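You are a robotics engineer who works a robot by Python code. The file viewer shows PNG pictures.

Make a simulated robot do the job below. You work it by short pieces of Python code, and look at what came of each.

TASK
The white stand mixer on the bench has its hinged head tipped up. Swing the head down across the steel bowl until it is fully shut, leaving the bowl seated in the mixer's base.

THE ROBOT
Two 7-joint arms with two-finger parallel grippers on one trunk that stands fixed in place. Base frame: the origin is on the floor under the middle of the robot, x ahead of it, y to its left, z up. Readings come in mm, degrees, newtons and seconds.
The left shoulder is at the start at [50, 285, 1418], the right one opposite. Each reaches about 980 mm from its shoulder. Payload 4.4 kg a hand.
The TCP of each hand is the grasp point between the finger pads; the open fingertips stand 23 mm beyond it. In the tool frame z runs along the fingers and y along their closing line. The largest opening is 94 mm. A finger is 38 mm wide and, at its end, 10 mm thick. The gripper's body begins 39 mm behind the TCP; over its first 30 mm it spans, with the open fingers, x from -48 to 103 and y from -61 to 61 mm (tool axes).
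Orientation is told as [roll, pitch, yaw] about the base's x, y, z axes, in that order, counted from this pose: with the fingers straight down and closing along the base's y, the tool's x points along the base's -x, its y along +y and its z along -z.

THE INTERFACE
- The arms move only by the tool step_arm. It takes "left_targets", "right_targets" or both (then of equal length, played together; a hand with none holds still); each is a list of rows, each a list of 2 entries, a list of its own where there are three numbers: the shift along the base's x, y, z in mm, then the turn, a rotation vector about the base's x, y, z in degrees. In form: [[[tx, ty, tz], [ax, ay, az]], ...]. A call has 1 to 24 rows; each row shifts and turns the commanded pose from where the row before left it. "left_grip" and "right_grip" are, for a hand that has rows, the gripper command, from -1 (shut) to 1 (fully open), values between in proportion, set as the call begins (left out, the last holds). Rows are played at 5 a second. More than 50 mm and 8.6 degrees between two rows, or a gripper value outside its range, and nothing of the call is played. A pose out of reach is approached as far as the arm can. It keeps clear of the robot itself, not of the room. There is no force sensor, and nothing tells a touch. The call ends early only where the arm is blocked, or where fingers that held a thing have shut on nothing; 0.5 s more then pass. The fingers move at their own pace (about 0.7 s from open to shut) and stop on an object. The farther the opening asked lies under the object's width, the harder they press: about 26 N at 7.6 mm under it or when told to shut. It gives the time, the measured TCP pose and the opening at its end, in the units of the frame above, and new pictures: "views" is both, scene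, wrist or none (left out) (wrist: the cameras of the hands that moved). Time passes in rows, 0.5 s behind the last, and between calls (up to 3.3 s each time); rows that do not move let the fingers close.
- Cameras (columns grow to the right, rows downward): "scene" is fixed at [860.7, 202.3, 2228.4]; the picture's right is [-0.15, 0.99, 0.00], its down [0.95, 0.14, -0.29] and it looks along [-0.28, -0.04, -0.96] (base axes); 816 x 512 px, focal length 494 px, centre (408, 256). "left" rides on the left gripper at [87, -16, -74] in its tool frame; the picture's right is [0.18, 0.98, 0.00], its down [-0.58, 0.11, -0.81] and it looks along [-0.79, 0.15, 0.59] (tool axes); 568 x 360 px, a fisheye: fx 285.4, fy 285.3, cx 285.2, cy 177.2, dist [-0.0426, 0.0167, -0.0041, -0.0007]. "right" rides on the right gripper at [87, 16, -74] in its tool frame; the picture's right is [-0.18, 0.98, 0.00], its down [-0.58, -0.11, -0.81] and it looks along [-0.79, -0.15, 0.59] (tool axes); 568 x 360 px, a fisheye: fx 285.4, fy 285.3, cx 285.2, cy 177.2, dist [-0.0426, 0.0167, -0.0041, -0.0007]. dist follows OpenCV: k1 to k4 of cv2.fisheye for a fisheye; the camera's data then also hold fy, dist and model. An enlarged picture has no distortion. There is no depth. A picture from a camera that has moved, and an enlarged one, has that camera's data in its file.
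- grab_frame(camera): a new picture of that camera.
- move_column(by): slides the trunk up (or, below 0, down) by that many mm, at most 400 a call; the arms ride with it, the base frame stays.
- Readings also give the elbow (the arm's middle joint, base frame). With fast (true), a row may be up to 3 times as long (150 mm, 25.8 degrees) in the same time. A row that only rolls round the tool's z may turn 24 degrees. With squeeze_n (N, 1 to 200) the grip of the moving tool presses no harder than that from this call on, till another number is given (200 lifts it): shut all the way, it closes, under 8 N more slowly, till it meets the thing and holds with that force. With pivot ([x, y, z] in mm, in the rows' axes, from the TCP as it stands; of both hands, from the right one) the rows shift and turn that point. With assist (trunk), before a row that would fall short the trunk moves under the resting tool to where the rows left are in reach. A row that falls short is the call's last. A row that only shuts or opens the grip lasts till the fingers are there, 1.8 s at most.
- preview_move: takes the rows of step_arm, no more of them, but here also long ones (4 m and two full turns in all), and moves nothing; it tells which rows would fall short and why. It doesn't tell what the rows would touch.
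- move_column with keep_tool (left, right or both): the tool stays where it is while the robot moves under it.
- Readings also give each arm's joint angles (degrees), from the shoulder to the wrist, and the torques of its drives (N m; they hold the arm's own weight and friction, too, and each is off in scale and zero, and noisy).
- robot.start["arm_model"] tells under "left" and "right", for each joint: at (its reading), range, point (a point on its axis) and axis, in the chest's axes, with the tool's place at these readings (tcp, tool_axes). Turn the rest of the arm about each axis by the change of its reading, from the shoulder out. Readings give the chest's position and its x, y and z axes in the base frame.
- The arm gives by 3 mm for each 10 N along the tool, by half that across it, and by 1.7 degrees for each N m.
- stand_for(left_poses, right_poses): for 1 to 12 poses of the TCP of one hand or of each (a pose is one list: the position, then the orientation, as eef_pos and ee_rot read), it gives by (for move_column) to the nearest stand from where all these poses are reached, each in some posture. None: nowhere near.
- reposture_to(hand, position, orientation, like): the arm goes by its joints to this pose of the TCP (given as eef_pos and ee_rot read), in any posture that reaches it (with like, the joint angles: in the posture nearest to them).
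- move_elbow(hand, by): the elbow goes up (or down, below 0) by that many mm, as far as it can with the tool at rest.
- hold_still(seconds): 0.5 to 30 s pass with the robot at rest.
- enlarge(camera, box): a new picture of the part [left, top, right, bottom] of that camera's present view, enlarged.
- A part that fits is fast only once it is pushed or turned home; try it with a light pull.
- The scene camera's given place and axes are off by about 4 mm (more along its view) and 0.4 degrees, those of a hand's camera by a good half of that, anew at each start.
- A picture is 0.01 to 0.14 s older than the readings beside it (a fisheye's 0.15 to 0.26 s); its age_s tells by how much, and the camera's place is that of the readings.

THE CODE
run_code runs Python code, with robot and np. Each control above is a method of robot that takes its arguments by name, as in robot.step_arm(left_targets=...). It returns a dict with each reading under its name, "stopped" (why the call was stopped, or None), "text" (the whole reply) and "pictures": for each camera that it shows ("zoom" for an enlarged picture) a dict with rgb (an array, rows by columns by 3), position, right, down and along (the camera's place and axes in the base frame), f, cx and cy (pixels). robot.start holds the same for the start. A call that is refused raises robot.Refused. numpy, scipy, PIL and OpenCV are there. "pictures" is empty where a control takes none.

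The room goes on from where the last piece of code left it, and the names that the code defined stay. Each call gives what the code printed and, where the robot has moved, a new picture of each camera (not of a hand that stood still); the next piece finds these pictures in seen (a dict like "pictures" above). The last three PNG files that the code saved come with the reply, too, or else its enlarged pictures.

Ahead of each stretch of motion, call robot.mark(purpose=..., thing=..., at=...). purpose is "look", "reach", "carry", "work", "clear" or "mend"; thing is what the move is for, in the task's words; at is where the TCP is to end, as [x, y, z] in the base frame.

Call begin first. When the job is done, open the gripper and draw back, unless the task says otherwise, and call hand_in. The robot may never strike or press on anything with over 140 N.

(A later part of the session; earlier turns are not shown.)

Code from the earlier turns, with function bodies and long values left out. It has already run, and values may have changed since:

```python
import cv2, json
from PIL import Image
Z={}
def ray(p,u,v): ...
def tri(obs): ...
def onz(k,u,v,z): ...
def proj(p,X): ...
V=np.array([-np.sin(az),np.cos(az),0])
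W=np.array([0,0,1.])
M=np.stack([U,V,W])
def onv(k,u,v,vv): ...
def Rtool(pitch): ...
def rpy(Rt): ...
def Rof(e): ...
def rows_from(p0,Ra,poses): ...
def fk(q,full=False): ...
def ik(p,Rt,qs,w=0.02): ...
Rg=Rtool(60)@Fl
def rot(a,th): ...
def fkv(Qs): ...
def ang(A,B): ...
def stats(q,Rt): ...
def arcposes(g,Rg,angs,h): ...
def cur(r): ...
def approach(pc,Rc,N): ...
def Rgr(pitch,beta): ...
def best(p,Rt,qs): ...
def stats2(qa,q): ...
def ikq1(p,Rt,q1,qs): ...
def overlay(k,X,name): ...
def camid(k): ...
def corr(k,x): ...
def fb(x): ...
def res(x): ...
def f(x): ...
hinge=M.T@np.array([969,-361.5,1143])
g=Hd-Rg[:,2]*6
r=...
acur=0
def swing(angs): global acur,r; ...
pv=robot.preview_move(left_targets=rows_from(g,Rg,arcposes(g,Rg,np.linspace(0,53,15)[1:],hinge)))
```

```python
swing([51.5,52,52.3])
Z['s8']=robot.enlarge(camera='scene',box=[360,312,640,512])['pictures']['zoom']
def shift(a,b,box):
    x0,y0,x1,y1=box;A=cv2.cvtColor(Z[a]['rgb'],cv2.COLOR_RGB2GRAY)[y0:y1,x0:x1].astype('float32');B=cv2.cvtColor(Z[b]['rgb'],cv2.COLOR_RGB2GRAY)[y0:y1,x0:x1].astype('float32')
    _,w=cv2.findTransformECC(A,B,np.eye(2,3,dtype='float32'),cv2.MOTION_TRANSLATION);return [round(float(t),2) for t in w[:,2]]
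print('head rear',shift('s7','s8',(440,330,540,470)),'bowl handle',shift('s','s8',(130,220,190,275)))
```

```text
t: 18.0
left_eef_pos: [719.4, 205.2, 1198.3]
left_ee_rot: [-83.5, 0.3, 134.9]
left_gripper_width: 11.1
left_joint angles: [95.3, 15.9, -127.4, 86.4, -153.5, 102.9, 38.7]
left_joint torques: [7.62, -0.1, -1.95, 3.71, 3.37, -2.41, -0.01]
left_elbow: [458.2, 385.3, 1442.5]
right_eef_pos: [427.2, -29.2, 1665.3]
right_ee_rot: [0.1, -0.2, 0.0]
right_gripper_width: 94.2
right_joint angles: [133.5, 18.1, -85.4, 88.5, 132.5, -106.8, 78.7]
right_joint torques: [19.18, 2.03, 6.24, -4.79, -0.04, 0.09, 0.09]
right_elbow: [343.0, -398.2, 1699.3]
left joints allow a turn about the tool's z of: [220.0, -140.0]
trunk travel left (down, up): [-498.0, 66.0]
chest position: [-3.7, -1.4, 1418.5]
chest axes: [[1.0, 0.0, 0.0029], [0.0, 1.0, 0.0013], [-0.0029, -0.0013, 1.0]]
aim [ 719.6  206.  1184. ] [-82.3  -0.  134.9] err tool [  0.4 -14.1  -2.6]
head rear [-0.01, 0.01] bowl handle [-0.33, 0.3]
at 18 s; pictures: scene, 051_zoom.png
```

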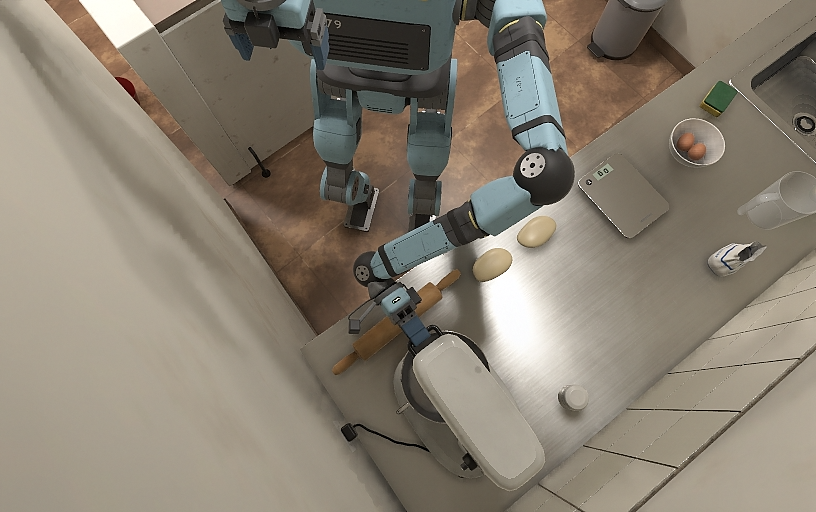

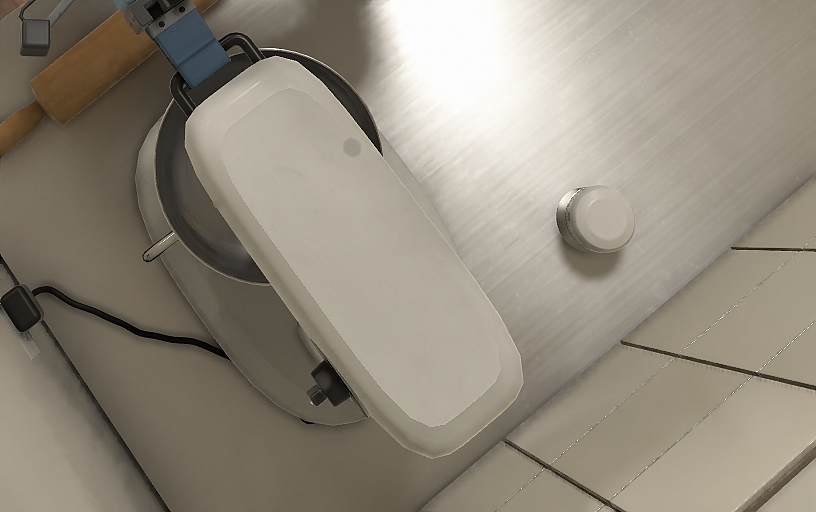

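```python
(pa,Ra_),=arcposes(g,Rg,[acur],hinge);ps=arcposes(g,Rg,[50.8,49.9,49.6],hinge);pe,Re=ps[-1]
for d,l in [(8,0),(25,0),(50,3),(80,12),(108,25),(128,36),(136,40)]: ps.append((pe-Re[:,2]*d+V*l+W*l*0.4,Re))
rows=rows_from(pa,Ra_,ps);pv=robot.preview_move(left_targets=rows);print(pv['text'])
if 'every row' in pv['text']:
    robot.mark(purpose='clear',thing='handle of the mixer head',at=[float(x) for x in ps[-1][0]])
    r=robot.step_arm(left_targets=rows,left_grip=1);print(r['text'])
    Z['s9']=robot.enlarge(camera='scene',box=[360,312,640,512])['pictures']['zoom']
    Z['l12']=robot.enlarge(camera='left',box=[220,0,520,130])['pictures']['zoom']
    Z['r5']=robot.enlarge(camera='right',box=[360,5,480,125])['pictures']['zoom']
    print('head rear',shift('s8','s9',(440,330,540,470)),'bowl handle',shift('s','s9',(130,220,190,275)))
```

```text
every row is in reach
t: 22.7
left_eef_pos: [598.6, 142.0, 1239.8]
left_ee_rot: [-79.8, 0.0, 134.9]
left_gripper_width: 93.7
left_joint angles: [107.4, 8.1, -132.0, 105.7, -132.6, 112.2, 53.4]
left_joint torques: [34.17, 1.35, 5.33, -2.55, -0.23, 0.81, -0.1]
left_elbow: [452.5, 330.1, 1529.9]
right_eef_pos: [431.5, -28.0, 1666.5]
right_ee_rot: [0.0, 0.1, 0.1]
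right_gripper_width: 94.2
right_joint angles: [133.5, 18.1, -85.3, 88.5, 132.5, -106.8, 78.7]
right_joint torques: [19.14, 1.83, 5.77, -4.99, -0.1, 0.01, 0.06]
right_elbow: [343.0, -398.2, 1699.3]
left joints allow a turn about the tool's z of: [230.0, -120.0]
trunk travel left (down, up): [-498.0, 66.0]
chest position: [-0.7, -0.2, 1418.5]
chest axes: [[1.0, 0.0, 0.0001], [0.0, 1.0, 0.0], [-0.0001, 0.0, 1.0]]
head rear [0.04, 0.03] bowl handle [-0.33, 0.33]
at 23 s; pictures: scene, right, left, 055_zoom.png, 056_zoom.png, 057_zoom.png
```

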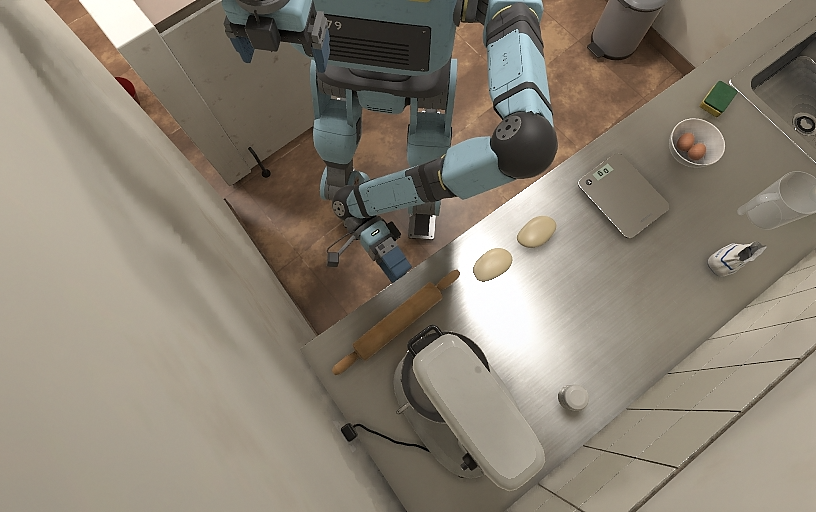

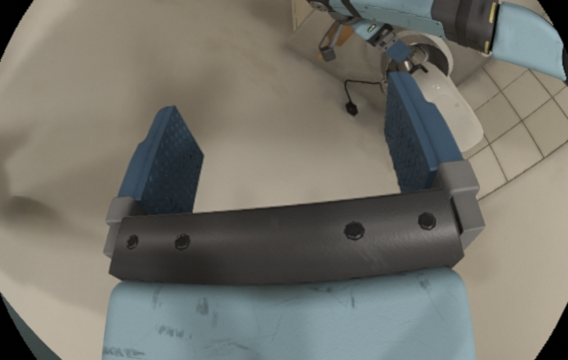

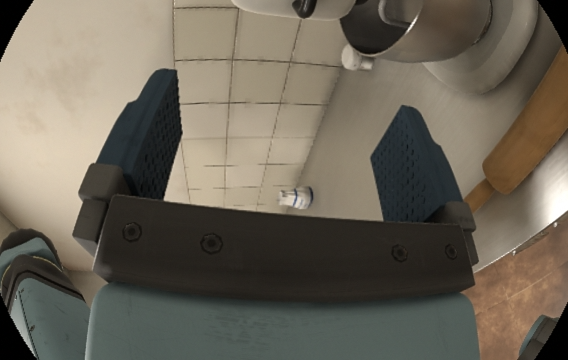

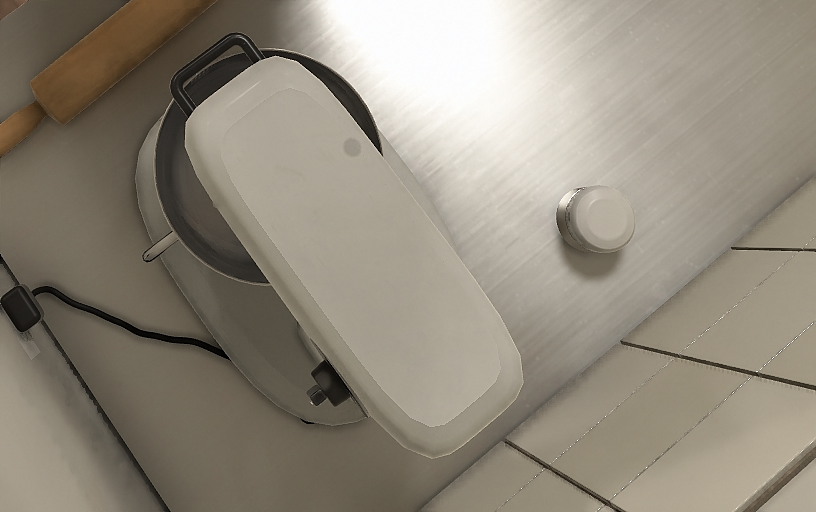

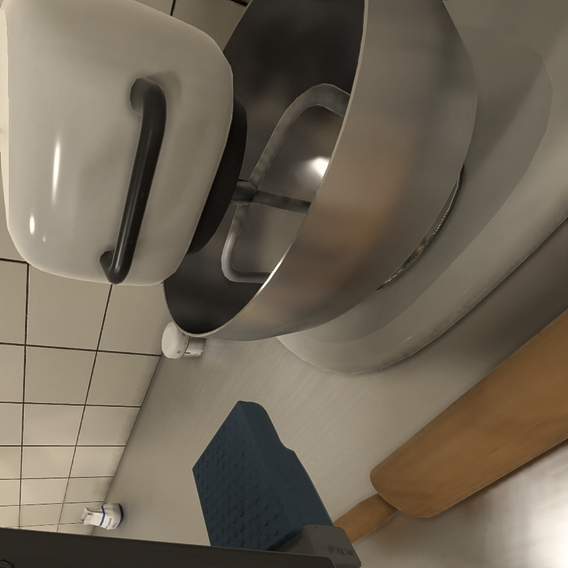

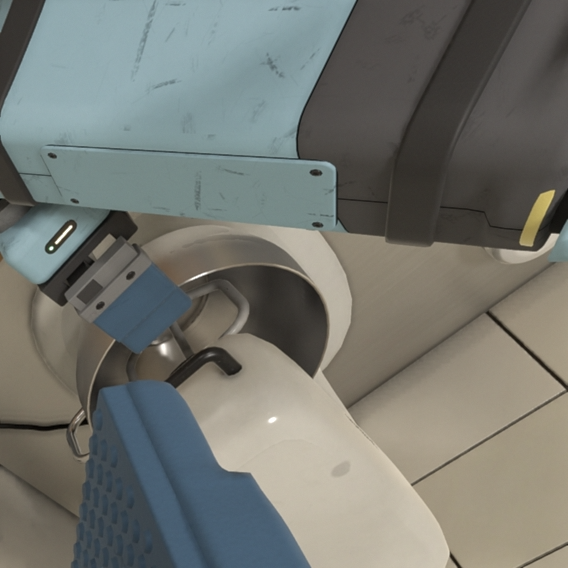

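Request:
hand_in()

```text
Handed in.
```

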